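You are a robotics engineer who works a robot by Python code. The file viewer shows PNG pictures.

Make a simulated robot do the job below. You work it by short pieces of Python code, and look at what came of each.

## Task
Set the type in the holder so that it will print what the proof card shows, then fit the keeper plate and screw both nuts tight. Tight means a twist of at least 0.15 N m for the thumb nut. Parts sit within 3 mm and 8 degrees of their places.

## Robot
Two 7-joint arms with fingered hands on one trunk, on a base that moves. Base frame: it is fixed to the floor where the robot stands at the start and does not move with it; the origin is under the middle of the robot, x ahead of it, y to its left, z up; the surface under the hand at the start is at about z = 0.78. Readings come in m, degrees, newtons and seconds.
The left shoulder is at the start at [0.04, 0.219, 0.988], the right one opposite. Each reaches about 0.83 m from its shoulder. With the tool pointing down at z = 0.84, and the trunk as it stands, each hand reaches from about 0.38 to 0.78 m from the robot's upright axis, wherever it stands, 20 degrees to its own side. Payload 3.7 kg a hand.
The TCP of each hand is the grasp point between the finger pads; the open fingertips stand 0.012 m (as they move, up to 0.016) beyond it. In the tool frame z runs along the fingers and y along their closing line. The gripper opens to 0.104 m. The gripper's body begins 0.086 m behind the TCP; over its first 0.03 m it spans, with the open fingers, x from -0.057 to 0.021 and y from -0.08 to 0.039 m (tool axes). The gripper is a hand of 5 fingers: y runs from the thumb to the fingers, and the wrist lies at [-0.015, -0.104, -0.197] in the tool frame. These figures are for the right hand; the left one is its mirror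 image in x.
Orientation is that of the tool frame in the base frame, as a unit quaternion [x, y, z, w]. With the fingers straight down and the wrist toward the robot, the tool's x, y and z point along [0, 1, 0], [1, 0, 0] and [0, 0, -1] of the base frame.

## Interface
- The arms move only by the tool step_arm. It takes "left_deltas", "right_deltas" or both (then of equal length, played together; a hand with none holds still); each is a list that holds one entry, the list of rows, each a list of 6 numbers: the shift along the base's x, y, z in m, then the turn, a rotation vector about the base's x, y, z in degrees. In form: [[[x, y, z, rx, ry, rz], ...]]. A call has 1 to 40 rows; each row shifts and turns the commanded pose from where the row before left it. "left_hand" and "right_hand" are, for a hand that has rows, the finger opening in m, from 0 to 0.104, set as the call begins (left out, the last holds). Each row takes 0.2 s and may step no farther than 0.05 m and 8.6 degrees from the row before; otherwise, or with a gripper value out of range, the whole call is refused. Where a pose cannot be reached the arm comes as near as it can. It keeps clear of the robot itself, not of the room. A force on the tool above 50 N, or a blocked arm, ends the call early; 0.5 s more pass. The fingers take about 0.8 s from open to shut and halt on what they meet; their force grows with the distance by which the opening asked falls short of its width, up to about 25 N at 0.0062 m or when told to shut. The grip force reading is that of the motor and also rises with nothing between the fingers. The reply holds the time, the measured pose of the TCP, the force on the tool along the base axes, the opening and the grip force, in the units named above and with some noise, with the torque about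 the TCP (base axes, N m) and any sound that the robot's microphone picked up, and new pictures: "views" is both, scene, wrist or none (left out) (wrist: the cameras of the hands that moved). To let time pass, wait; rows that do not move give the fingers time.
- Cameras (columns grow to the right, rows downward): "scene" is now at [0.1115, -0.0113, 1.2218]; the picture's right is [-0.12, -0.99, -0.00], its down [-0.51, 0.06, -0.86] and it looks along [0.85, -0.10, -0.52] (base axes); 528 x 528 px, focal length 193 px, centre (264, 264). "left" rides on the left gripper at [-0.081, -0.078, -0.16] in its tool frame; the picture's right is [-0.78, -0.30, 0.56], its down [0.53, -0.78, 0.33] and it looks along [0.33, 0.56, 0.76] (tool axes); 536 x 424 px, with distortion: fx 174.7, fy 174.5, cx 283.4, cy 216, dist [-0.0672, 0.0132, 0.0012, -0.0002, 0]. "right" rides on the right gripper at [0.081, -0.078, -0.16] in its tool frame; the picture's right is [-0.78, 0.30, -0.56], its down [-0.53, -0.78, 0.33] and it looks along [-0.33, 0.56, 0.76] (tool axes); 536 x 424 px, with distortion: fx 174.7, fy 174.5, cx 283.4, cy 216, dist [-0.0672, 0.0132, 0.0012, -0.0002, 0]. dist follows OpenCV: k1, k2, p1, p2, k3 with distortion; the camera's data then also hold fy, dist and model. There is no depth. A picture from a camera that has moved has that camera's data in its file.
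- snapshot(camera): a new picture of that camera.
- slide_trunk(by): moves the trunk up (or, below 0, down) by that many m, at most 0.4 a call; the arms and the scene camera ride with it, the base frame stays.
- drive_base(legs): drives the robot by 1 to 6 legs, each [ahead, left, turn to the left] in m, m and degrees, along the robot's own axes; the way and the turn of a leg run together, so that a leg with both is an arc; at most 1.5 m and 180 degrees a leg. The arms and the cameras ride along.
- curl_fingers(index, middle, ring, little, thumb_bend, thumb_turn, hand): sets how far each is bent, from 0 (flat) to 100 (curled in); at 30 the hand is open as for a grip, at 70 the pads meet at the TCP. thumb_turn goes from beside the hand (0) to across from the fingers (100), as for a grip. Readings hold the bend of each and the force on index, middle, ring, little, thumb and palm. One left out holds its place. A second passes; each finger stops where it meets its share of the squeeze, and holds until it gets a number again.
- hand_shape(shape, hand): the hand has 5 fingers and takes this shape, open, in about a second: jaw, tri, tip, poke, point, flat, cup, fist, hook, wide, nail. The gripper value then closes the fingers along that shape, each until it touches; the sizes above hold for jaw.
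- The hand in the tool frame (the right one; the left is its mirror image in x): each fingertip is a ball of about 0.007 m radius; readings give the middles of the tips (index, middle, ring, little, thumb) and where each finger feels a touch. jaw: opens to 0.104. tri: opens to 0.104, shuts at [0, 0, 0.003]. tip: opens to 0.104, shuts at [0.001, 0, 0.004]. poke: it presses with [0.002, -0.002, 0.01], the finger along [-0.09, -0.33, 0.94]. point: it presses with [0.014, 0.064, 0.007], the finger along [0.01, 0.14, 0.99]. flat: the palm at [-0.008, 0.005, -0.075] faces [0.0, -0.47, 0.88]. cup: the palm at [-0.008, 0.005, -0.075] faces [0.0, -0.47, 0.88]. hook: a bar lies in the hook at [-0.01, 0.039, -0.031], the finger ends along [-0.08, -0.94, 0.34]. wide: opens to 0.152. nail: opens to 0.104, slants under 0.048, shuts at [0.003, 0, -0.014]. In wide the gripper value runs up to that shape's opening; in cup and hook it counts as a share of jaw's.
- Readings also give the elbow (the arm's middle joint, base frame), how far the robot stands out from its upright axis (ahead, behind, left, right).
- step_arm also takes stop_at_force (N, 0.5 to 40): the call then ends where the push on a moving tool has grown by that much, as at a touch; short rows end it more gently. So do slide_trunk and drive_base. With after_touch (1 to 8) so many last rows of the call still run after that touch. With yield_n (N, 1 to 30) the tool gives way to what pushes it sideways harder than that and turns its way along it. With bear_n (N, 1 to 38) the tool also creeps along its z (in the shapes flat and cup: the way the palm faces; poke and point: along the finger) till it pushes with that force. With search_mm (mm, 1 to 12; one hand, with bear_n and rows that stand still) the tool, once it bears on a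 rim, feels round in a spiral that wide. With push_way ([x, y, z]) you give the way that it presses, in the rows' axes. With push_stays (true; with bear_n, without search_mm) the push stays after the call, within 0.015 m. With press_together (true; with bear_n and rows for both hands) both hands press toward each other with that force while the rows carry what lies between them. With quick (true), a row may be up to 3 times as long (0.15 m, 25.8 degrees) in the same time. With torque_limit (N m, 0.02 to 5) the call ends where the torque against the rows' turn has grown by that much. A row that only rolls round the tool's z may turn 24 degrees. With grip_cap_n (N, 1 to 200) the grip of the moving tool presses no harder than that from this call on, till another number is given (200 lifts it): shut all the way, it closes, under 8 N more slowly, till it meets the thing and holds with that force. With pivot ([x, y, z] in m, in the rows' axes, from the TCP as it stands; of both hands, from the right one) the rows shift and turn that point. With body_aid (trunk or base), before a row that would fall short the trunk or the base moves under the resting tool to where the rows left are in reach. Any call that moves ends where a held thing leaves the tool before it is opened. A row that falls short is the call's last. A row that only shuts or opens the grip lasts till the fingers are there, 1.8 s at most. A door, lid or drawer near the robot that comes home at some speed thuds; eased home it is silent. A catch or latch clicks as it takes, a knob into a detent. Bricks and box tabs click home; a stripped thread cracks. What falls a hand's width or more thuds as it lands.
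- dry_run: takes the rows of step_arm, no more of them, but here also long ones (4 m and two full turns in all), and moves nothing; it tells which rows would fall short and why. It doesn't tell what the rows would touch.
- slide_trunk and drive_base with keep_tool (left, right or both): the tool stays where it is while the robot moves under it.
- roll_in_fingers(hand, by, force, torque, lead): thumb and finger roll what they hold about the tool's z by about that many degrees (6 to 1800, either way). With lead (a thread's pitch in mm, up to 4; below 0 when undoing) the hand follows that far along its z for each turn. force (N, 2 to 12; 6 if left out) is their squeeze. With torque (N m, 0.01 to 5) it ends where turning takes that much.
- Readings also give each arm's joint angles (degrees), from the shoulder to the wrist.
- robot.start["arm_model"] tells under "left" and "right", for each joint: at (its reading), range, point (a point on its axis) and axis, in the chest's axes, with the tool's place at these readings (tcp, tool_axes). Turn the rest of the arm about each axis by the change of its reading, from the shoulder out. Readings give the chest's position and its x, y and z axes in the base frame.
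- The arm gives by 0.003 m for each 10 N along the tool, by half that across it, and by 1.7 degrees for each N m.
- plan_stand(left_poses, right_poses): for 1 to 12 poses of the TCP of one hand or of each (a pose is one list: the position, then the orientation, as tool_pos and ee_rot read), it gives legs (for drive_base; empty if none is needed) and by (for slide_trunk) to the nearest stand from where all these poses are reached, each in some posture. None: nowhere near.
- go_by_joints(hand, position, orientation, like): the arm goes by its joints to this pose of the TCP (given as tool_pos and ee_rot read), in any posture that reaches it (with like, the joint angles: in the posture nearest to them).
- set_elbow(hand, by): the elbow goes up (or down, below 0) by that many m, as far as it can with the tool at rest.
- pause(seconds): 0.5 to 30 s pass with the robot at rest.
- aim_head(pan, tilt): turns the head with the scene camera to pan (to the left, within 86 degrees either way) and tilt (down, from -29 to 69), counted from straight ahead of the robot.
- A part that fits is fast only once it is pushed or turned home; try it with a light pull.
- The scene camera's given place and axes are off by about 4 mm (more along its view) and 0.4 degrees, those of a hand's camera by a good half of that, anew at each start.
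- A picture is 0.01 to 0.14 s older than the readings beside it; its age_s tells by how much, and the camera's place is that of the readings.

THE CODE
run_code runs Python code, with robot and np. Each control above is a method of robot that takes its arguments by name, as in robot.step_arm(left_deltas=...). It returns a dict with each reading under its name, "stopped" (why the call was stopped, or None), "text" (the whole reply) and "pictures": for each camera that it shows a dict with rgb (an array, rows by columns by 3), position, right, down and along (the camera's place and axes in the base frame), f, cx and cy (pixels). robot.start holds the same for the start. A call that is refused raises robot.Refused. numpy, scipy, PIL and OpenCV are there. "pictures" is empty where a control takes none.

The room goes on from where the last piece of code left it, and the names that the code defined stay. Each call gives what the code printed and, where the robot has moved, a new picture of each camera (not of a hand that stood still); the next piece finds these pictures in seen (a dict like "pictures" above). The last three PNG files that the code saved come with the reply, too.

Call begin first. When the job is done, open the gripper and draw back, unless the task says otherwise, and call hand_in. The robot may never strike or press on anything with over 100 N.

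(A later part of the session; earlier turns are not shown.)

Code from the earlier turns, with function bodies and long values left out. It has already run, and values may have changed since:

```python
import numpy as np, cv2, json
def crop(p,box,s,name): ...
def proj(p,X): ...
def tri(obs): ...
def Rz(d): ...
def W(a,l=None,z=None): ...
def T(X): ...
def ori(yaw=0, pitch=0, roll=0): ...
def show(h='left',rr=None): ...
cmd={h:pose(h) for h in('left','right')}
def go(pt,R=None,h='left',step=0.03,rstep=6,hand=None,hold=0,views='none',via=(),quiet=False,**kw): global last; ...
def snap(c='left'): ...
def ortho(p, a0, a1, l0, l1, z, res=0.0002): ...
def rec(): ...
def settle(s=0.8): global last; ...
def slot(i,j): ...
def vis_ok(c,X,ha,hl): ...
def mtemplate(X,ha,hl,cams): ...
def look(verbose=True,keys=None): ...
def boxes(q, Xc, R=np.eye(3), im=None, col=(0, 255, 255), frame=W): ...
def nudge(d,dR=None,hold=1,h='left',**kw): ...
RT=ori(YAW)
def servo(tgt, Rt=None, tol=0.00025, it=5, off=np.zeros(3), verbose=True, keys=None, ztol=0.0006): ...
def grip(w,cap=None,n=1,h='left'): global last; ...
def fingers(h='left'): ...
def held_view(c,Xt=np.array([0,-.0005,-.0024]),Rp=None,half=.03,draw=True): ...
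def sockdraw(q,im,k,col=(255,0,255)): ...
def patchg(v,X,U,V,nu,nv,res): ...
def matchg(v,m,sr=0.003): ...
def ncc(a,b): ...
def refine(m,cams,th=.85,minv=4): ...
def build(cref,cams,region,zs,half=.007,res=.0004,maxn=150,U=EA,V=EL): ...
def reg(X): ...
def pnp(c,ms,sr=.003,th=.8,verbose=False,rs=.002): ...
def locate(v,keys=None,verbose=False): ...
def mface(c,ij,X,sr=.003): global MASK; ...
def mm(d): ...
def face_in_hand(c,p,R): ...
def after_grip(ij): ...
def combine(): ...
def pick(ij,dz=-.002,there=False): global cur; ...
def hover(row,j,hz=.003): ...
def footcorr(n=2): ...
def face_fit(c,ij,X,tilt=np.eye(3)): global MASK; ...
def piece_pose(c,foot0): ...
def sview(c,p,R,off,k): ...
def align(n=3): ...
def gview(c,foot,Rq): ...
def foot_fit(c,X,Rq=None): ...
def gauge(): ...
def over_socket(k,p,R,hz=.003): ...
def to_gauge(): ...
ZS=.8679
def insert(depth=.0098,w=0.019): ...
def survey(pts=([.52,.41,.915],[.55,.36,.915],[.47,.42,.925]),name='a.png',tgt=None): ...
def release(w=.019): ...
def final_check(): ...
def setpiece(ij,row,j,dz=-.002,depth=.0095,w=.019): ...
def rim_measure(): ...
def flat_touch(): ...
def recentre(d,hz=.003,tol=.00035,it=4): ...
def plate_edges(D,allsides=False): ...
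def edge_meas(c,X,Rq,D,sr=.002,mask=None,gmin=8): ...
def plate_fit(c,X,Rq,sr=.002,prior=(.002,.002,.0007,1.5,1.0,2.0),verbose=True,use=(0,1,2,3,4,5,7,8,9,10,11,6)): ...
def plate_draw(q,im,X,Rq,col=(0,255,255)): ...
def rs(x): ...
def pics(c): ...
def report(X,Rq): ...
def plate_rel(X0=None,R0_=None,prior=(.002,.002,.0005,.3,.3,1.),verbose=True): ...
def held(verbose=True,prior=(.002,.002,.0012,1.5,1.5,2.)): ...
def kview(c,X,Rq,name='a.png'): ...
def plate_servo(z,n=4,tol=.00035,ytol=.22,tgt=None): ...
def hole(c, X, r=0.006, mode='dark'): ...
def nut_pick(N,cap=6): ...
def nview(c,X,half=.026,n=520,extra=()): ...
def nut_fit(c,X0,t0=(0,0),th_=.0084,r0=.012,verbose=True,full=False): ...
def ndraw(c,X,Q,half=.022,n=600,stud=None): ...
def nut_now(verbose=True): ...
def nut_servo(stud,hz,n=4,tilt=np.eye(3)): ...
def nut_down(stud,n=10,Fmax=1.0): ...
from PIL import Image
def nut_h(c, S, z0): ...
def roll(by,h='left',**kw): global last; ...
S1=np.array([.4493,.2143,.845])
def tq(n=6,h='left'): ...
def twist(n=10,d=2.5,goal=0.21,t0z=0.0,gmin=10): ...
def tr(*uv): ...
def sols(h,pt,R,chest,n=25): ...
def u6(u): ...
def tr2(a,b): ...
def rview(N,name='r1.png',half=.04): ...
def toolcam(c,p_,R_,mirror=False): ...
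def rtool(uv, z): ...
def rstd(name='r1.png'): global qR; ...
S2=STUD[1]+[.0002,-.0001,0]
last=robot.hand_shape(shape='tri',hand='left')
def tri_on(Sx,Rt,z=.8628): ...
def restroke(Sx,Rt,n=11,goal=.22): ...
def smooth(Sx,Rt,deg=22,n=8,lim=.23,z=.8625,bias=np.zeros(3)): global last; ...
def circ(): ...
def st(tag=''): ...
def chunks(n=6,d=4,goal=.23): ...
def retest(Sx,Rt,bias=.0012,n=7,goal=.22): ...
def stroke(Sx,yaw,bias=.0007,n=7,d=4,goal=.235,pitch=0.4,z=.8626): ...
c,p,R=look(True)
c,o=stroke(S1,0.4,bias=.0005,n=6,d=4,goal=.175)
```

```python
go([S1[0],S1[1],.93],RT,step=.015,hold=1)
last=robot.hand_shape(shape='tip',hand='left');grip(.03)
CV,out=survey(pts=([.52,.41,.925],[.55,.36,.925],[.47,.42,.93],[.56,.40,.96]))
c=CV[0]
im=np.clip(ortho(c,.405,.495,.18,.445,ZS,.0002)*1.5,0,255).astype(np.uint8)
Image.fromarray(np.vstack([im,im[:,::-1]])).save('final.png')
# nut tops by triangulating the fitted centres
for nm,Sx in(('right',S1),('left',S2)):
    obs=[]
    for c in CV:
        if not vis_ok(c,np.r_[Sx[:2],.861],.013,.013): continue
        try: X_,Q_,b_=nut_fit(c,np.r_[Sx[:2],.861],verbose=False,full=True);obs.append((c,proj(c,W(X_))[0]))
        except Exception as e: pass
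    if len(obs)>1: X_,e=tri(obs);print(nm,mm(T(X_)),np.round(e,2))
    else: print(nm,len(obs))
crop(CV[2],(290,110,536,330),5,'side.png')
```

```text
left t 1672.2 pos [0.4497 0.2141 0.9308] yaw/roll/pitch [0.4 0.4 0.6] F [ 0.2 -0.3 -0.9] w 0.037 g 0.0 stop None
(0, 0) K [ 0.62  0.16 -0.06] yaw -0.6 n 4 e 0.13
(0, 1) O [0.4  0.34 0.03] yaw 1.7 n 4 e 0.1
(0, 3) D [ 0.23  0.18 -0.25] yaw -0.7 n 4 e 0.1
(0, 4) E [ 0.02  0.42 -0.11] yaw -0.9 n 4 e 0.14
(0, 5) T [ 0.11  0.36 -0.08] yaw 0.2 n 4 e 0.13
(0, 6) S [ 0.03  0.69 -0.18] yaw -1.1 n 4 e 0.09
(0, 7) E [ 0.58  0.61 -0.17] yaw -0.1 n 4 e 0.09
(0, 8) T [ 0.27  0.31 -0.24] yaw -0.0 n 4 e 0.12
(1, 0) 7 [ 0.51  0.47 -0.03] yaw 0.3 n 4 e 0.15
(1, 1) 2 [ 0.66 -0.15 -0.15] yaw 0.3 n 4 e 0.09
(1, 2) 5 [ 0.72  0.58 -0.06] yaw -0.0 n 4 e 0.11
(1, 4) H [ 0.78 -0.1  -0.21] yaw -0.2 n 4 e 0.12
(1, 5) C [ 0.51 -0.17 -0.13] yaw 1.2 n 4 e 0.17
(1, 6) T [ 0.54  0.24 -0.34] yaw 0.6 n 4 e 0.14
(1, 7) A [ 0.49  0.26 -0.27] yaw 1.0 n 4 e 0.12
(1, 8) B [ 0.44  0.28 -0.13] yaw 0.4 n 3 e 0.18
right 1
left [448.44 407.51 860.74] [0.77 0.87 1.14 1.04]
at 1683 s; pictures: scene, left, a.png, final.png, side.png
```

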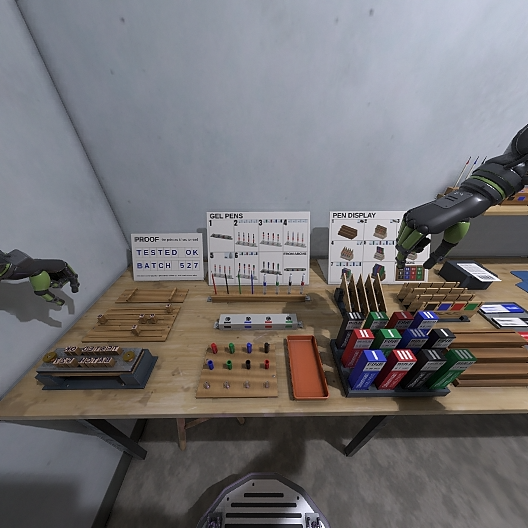

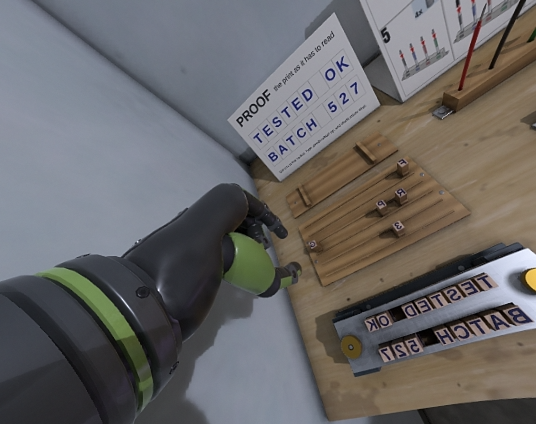

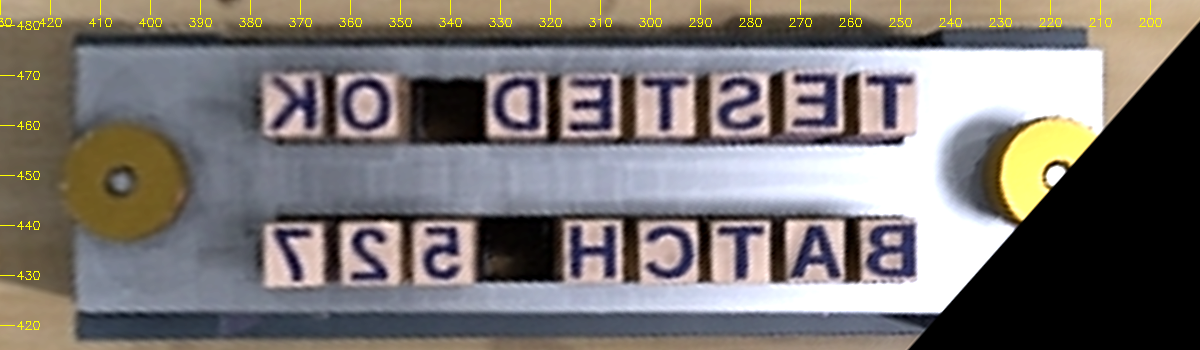

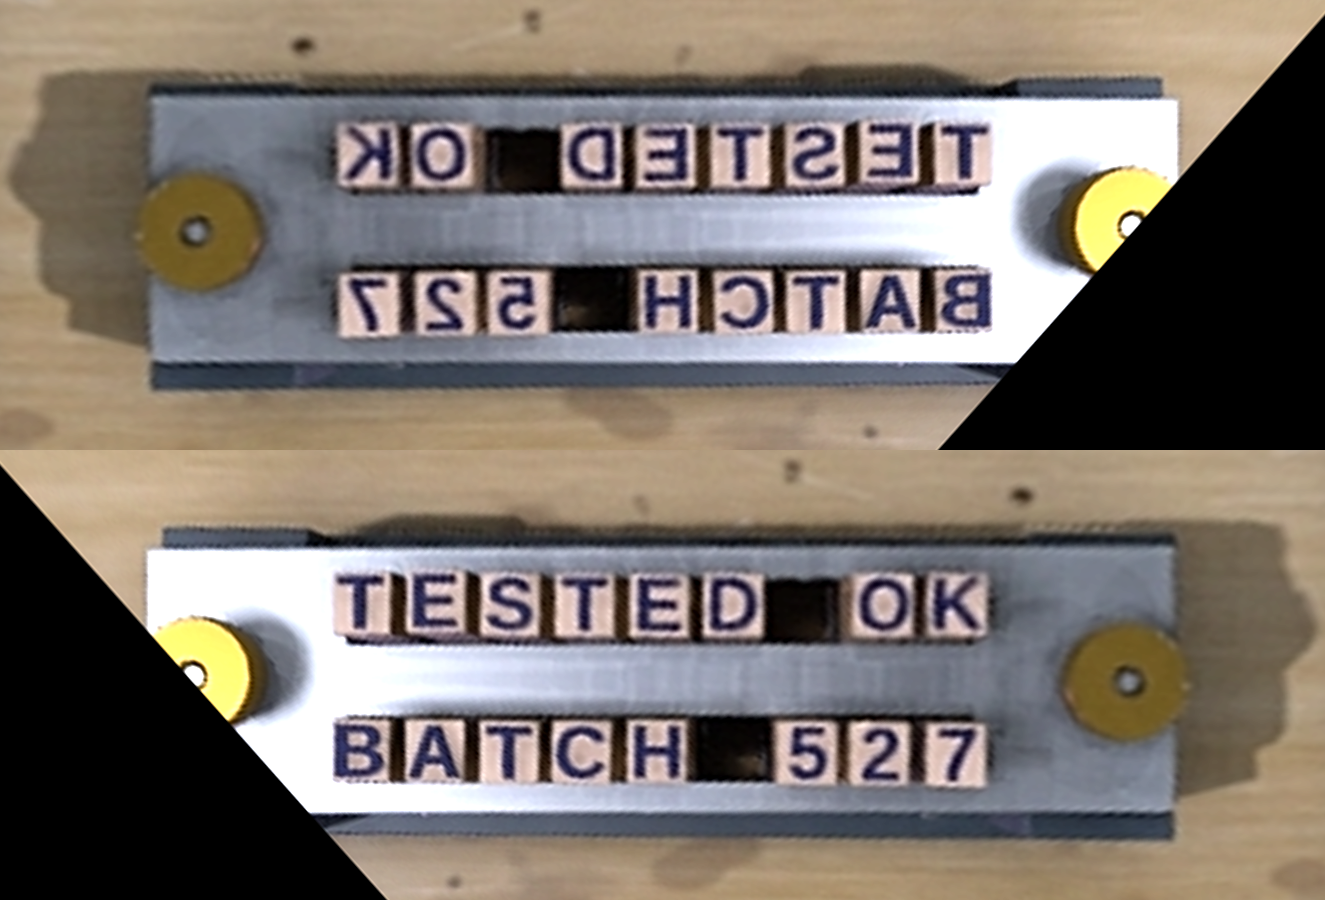

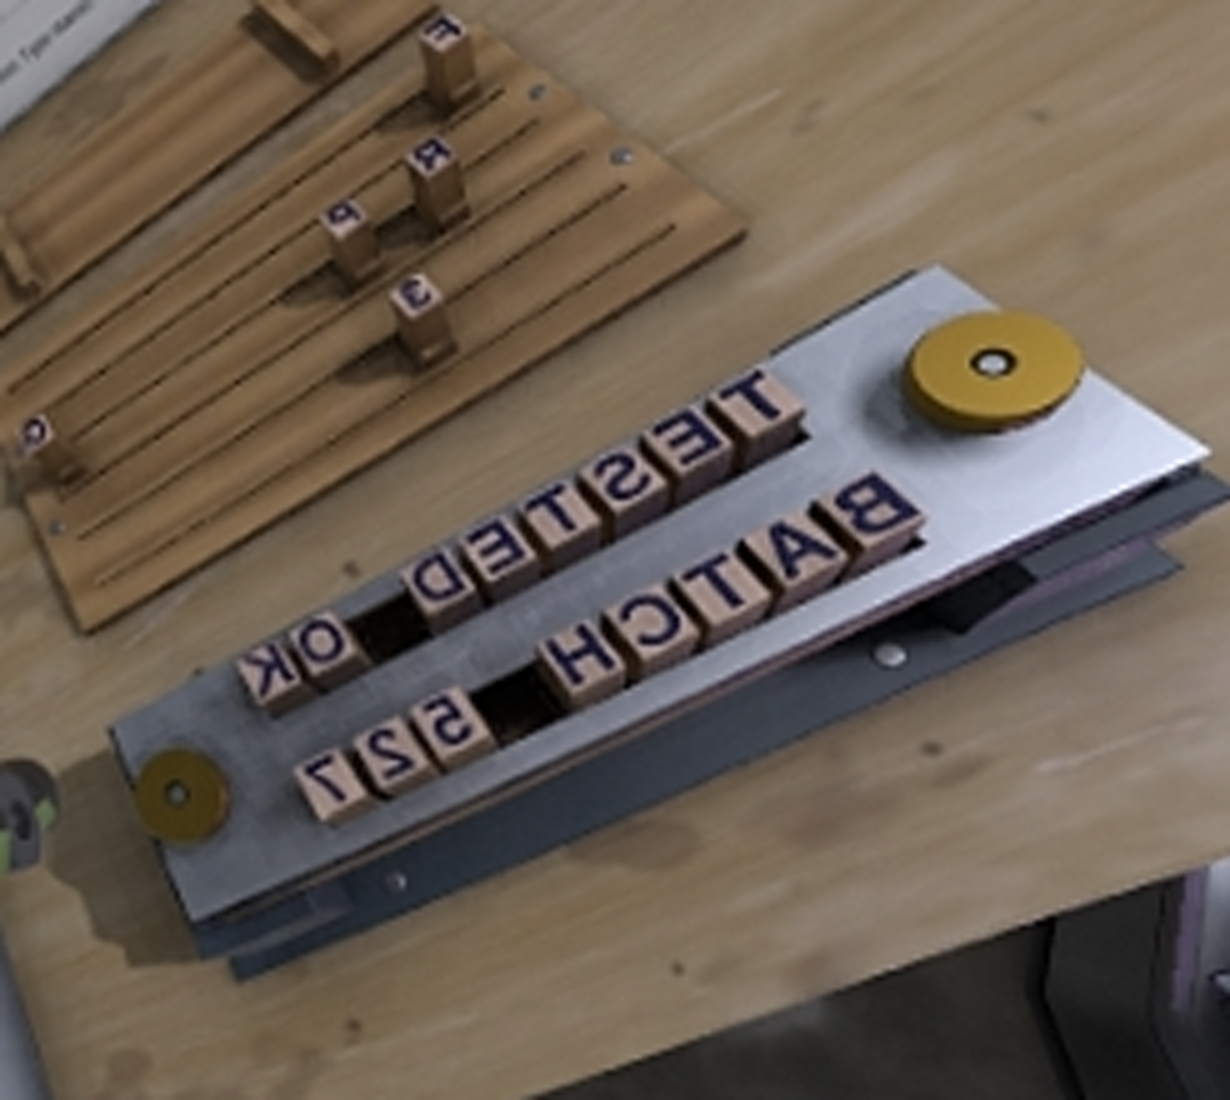

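```python
go([.50,.22,1.10],RT,step=.025,via=[[.55,.36,1.02]],hold=1)
grip(.10,n=3);grip(.10,n=3,h='right');settle(1.5)
show('left');show('right');print(last['stands out'])
s_=snap('scene');crop(s_,(0,190,528,430),3,'s1.png')
```

```text
left t 1685.2 pos [0.5003 0.219  1.0989] yaw/roll/pitch [0.1 0.2 0.1] F [-0.1  0.7  0.7] w 0.0316 g 0.0 stop None
left t 1697.8 pos [0.5006 0.2187 1.0988] yaw/roll/pitch [0.1 0.2 0.1] F [ 0.7 -0.2 -0.5] w 0.0924 g 0.1 stop None
right t 1697.8 pos [ 0.5001 -0.4207  1.0988] yaw/roll/pitch [89.9  0.1  0.2] F [-0.9  0.3 -0.5] w 0.0913 g 0.0 stop None
[0.487, 0.386, 0.582, 0.555]
at 1698 s; pictures: scene, right, left, s1.png
```

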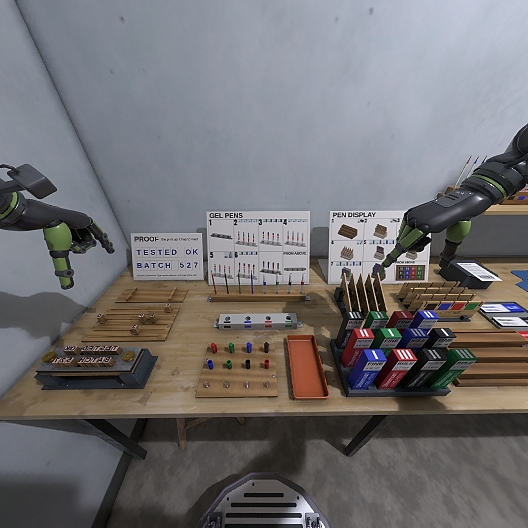

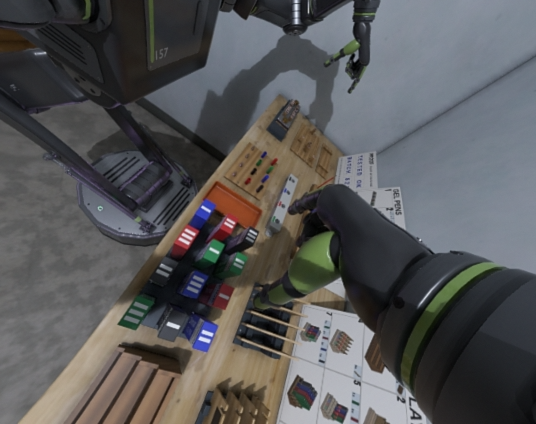

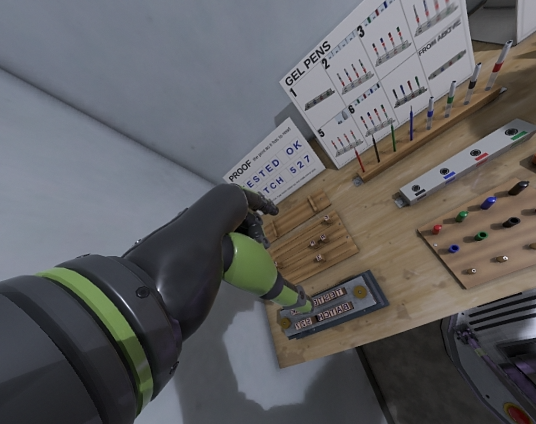

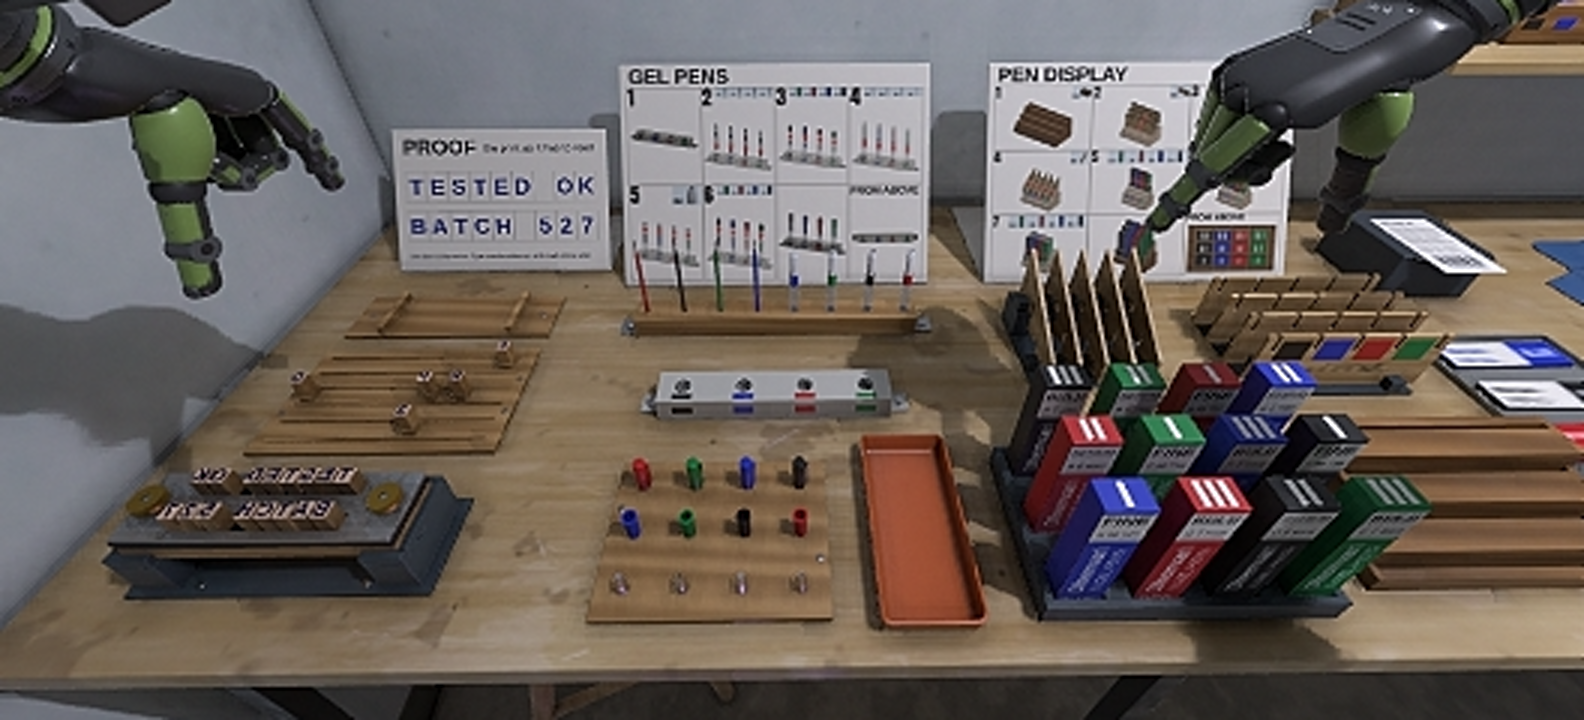

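Request:
hand_in()

```text
Handed in.
```

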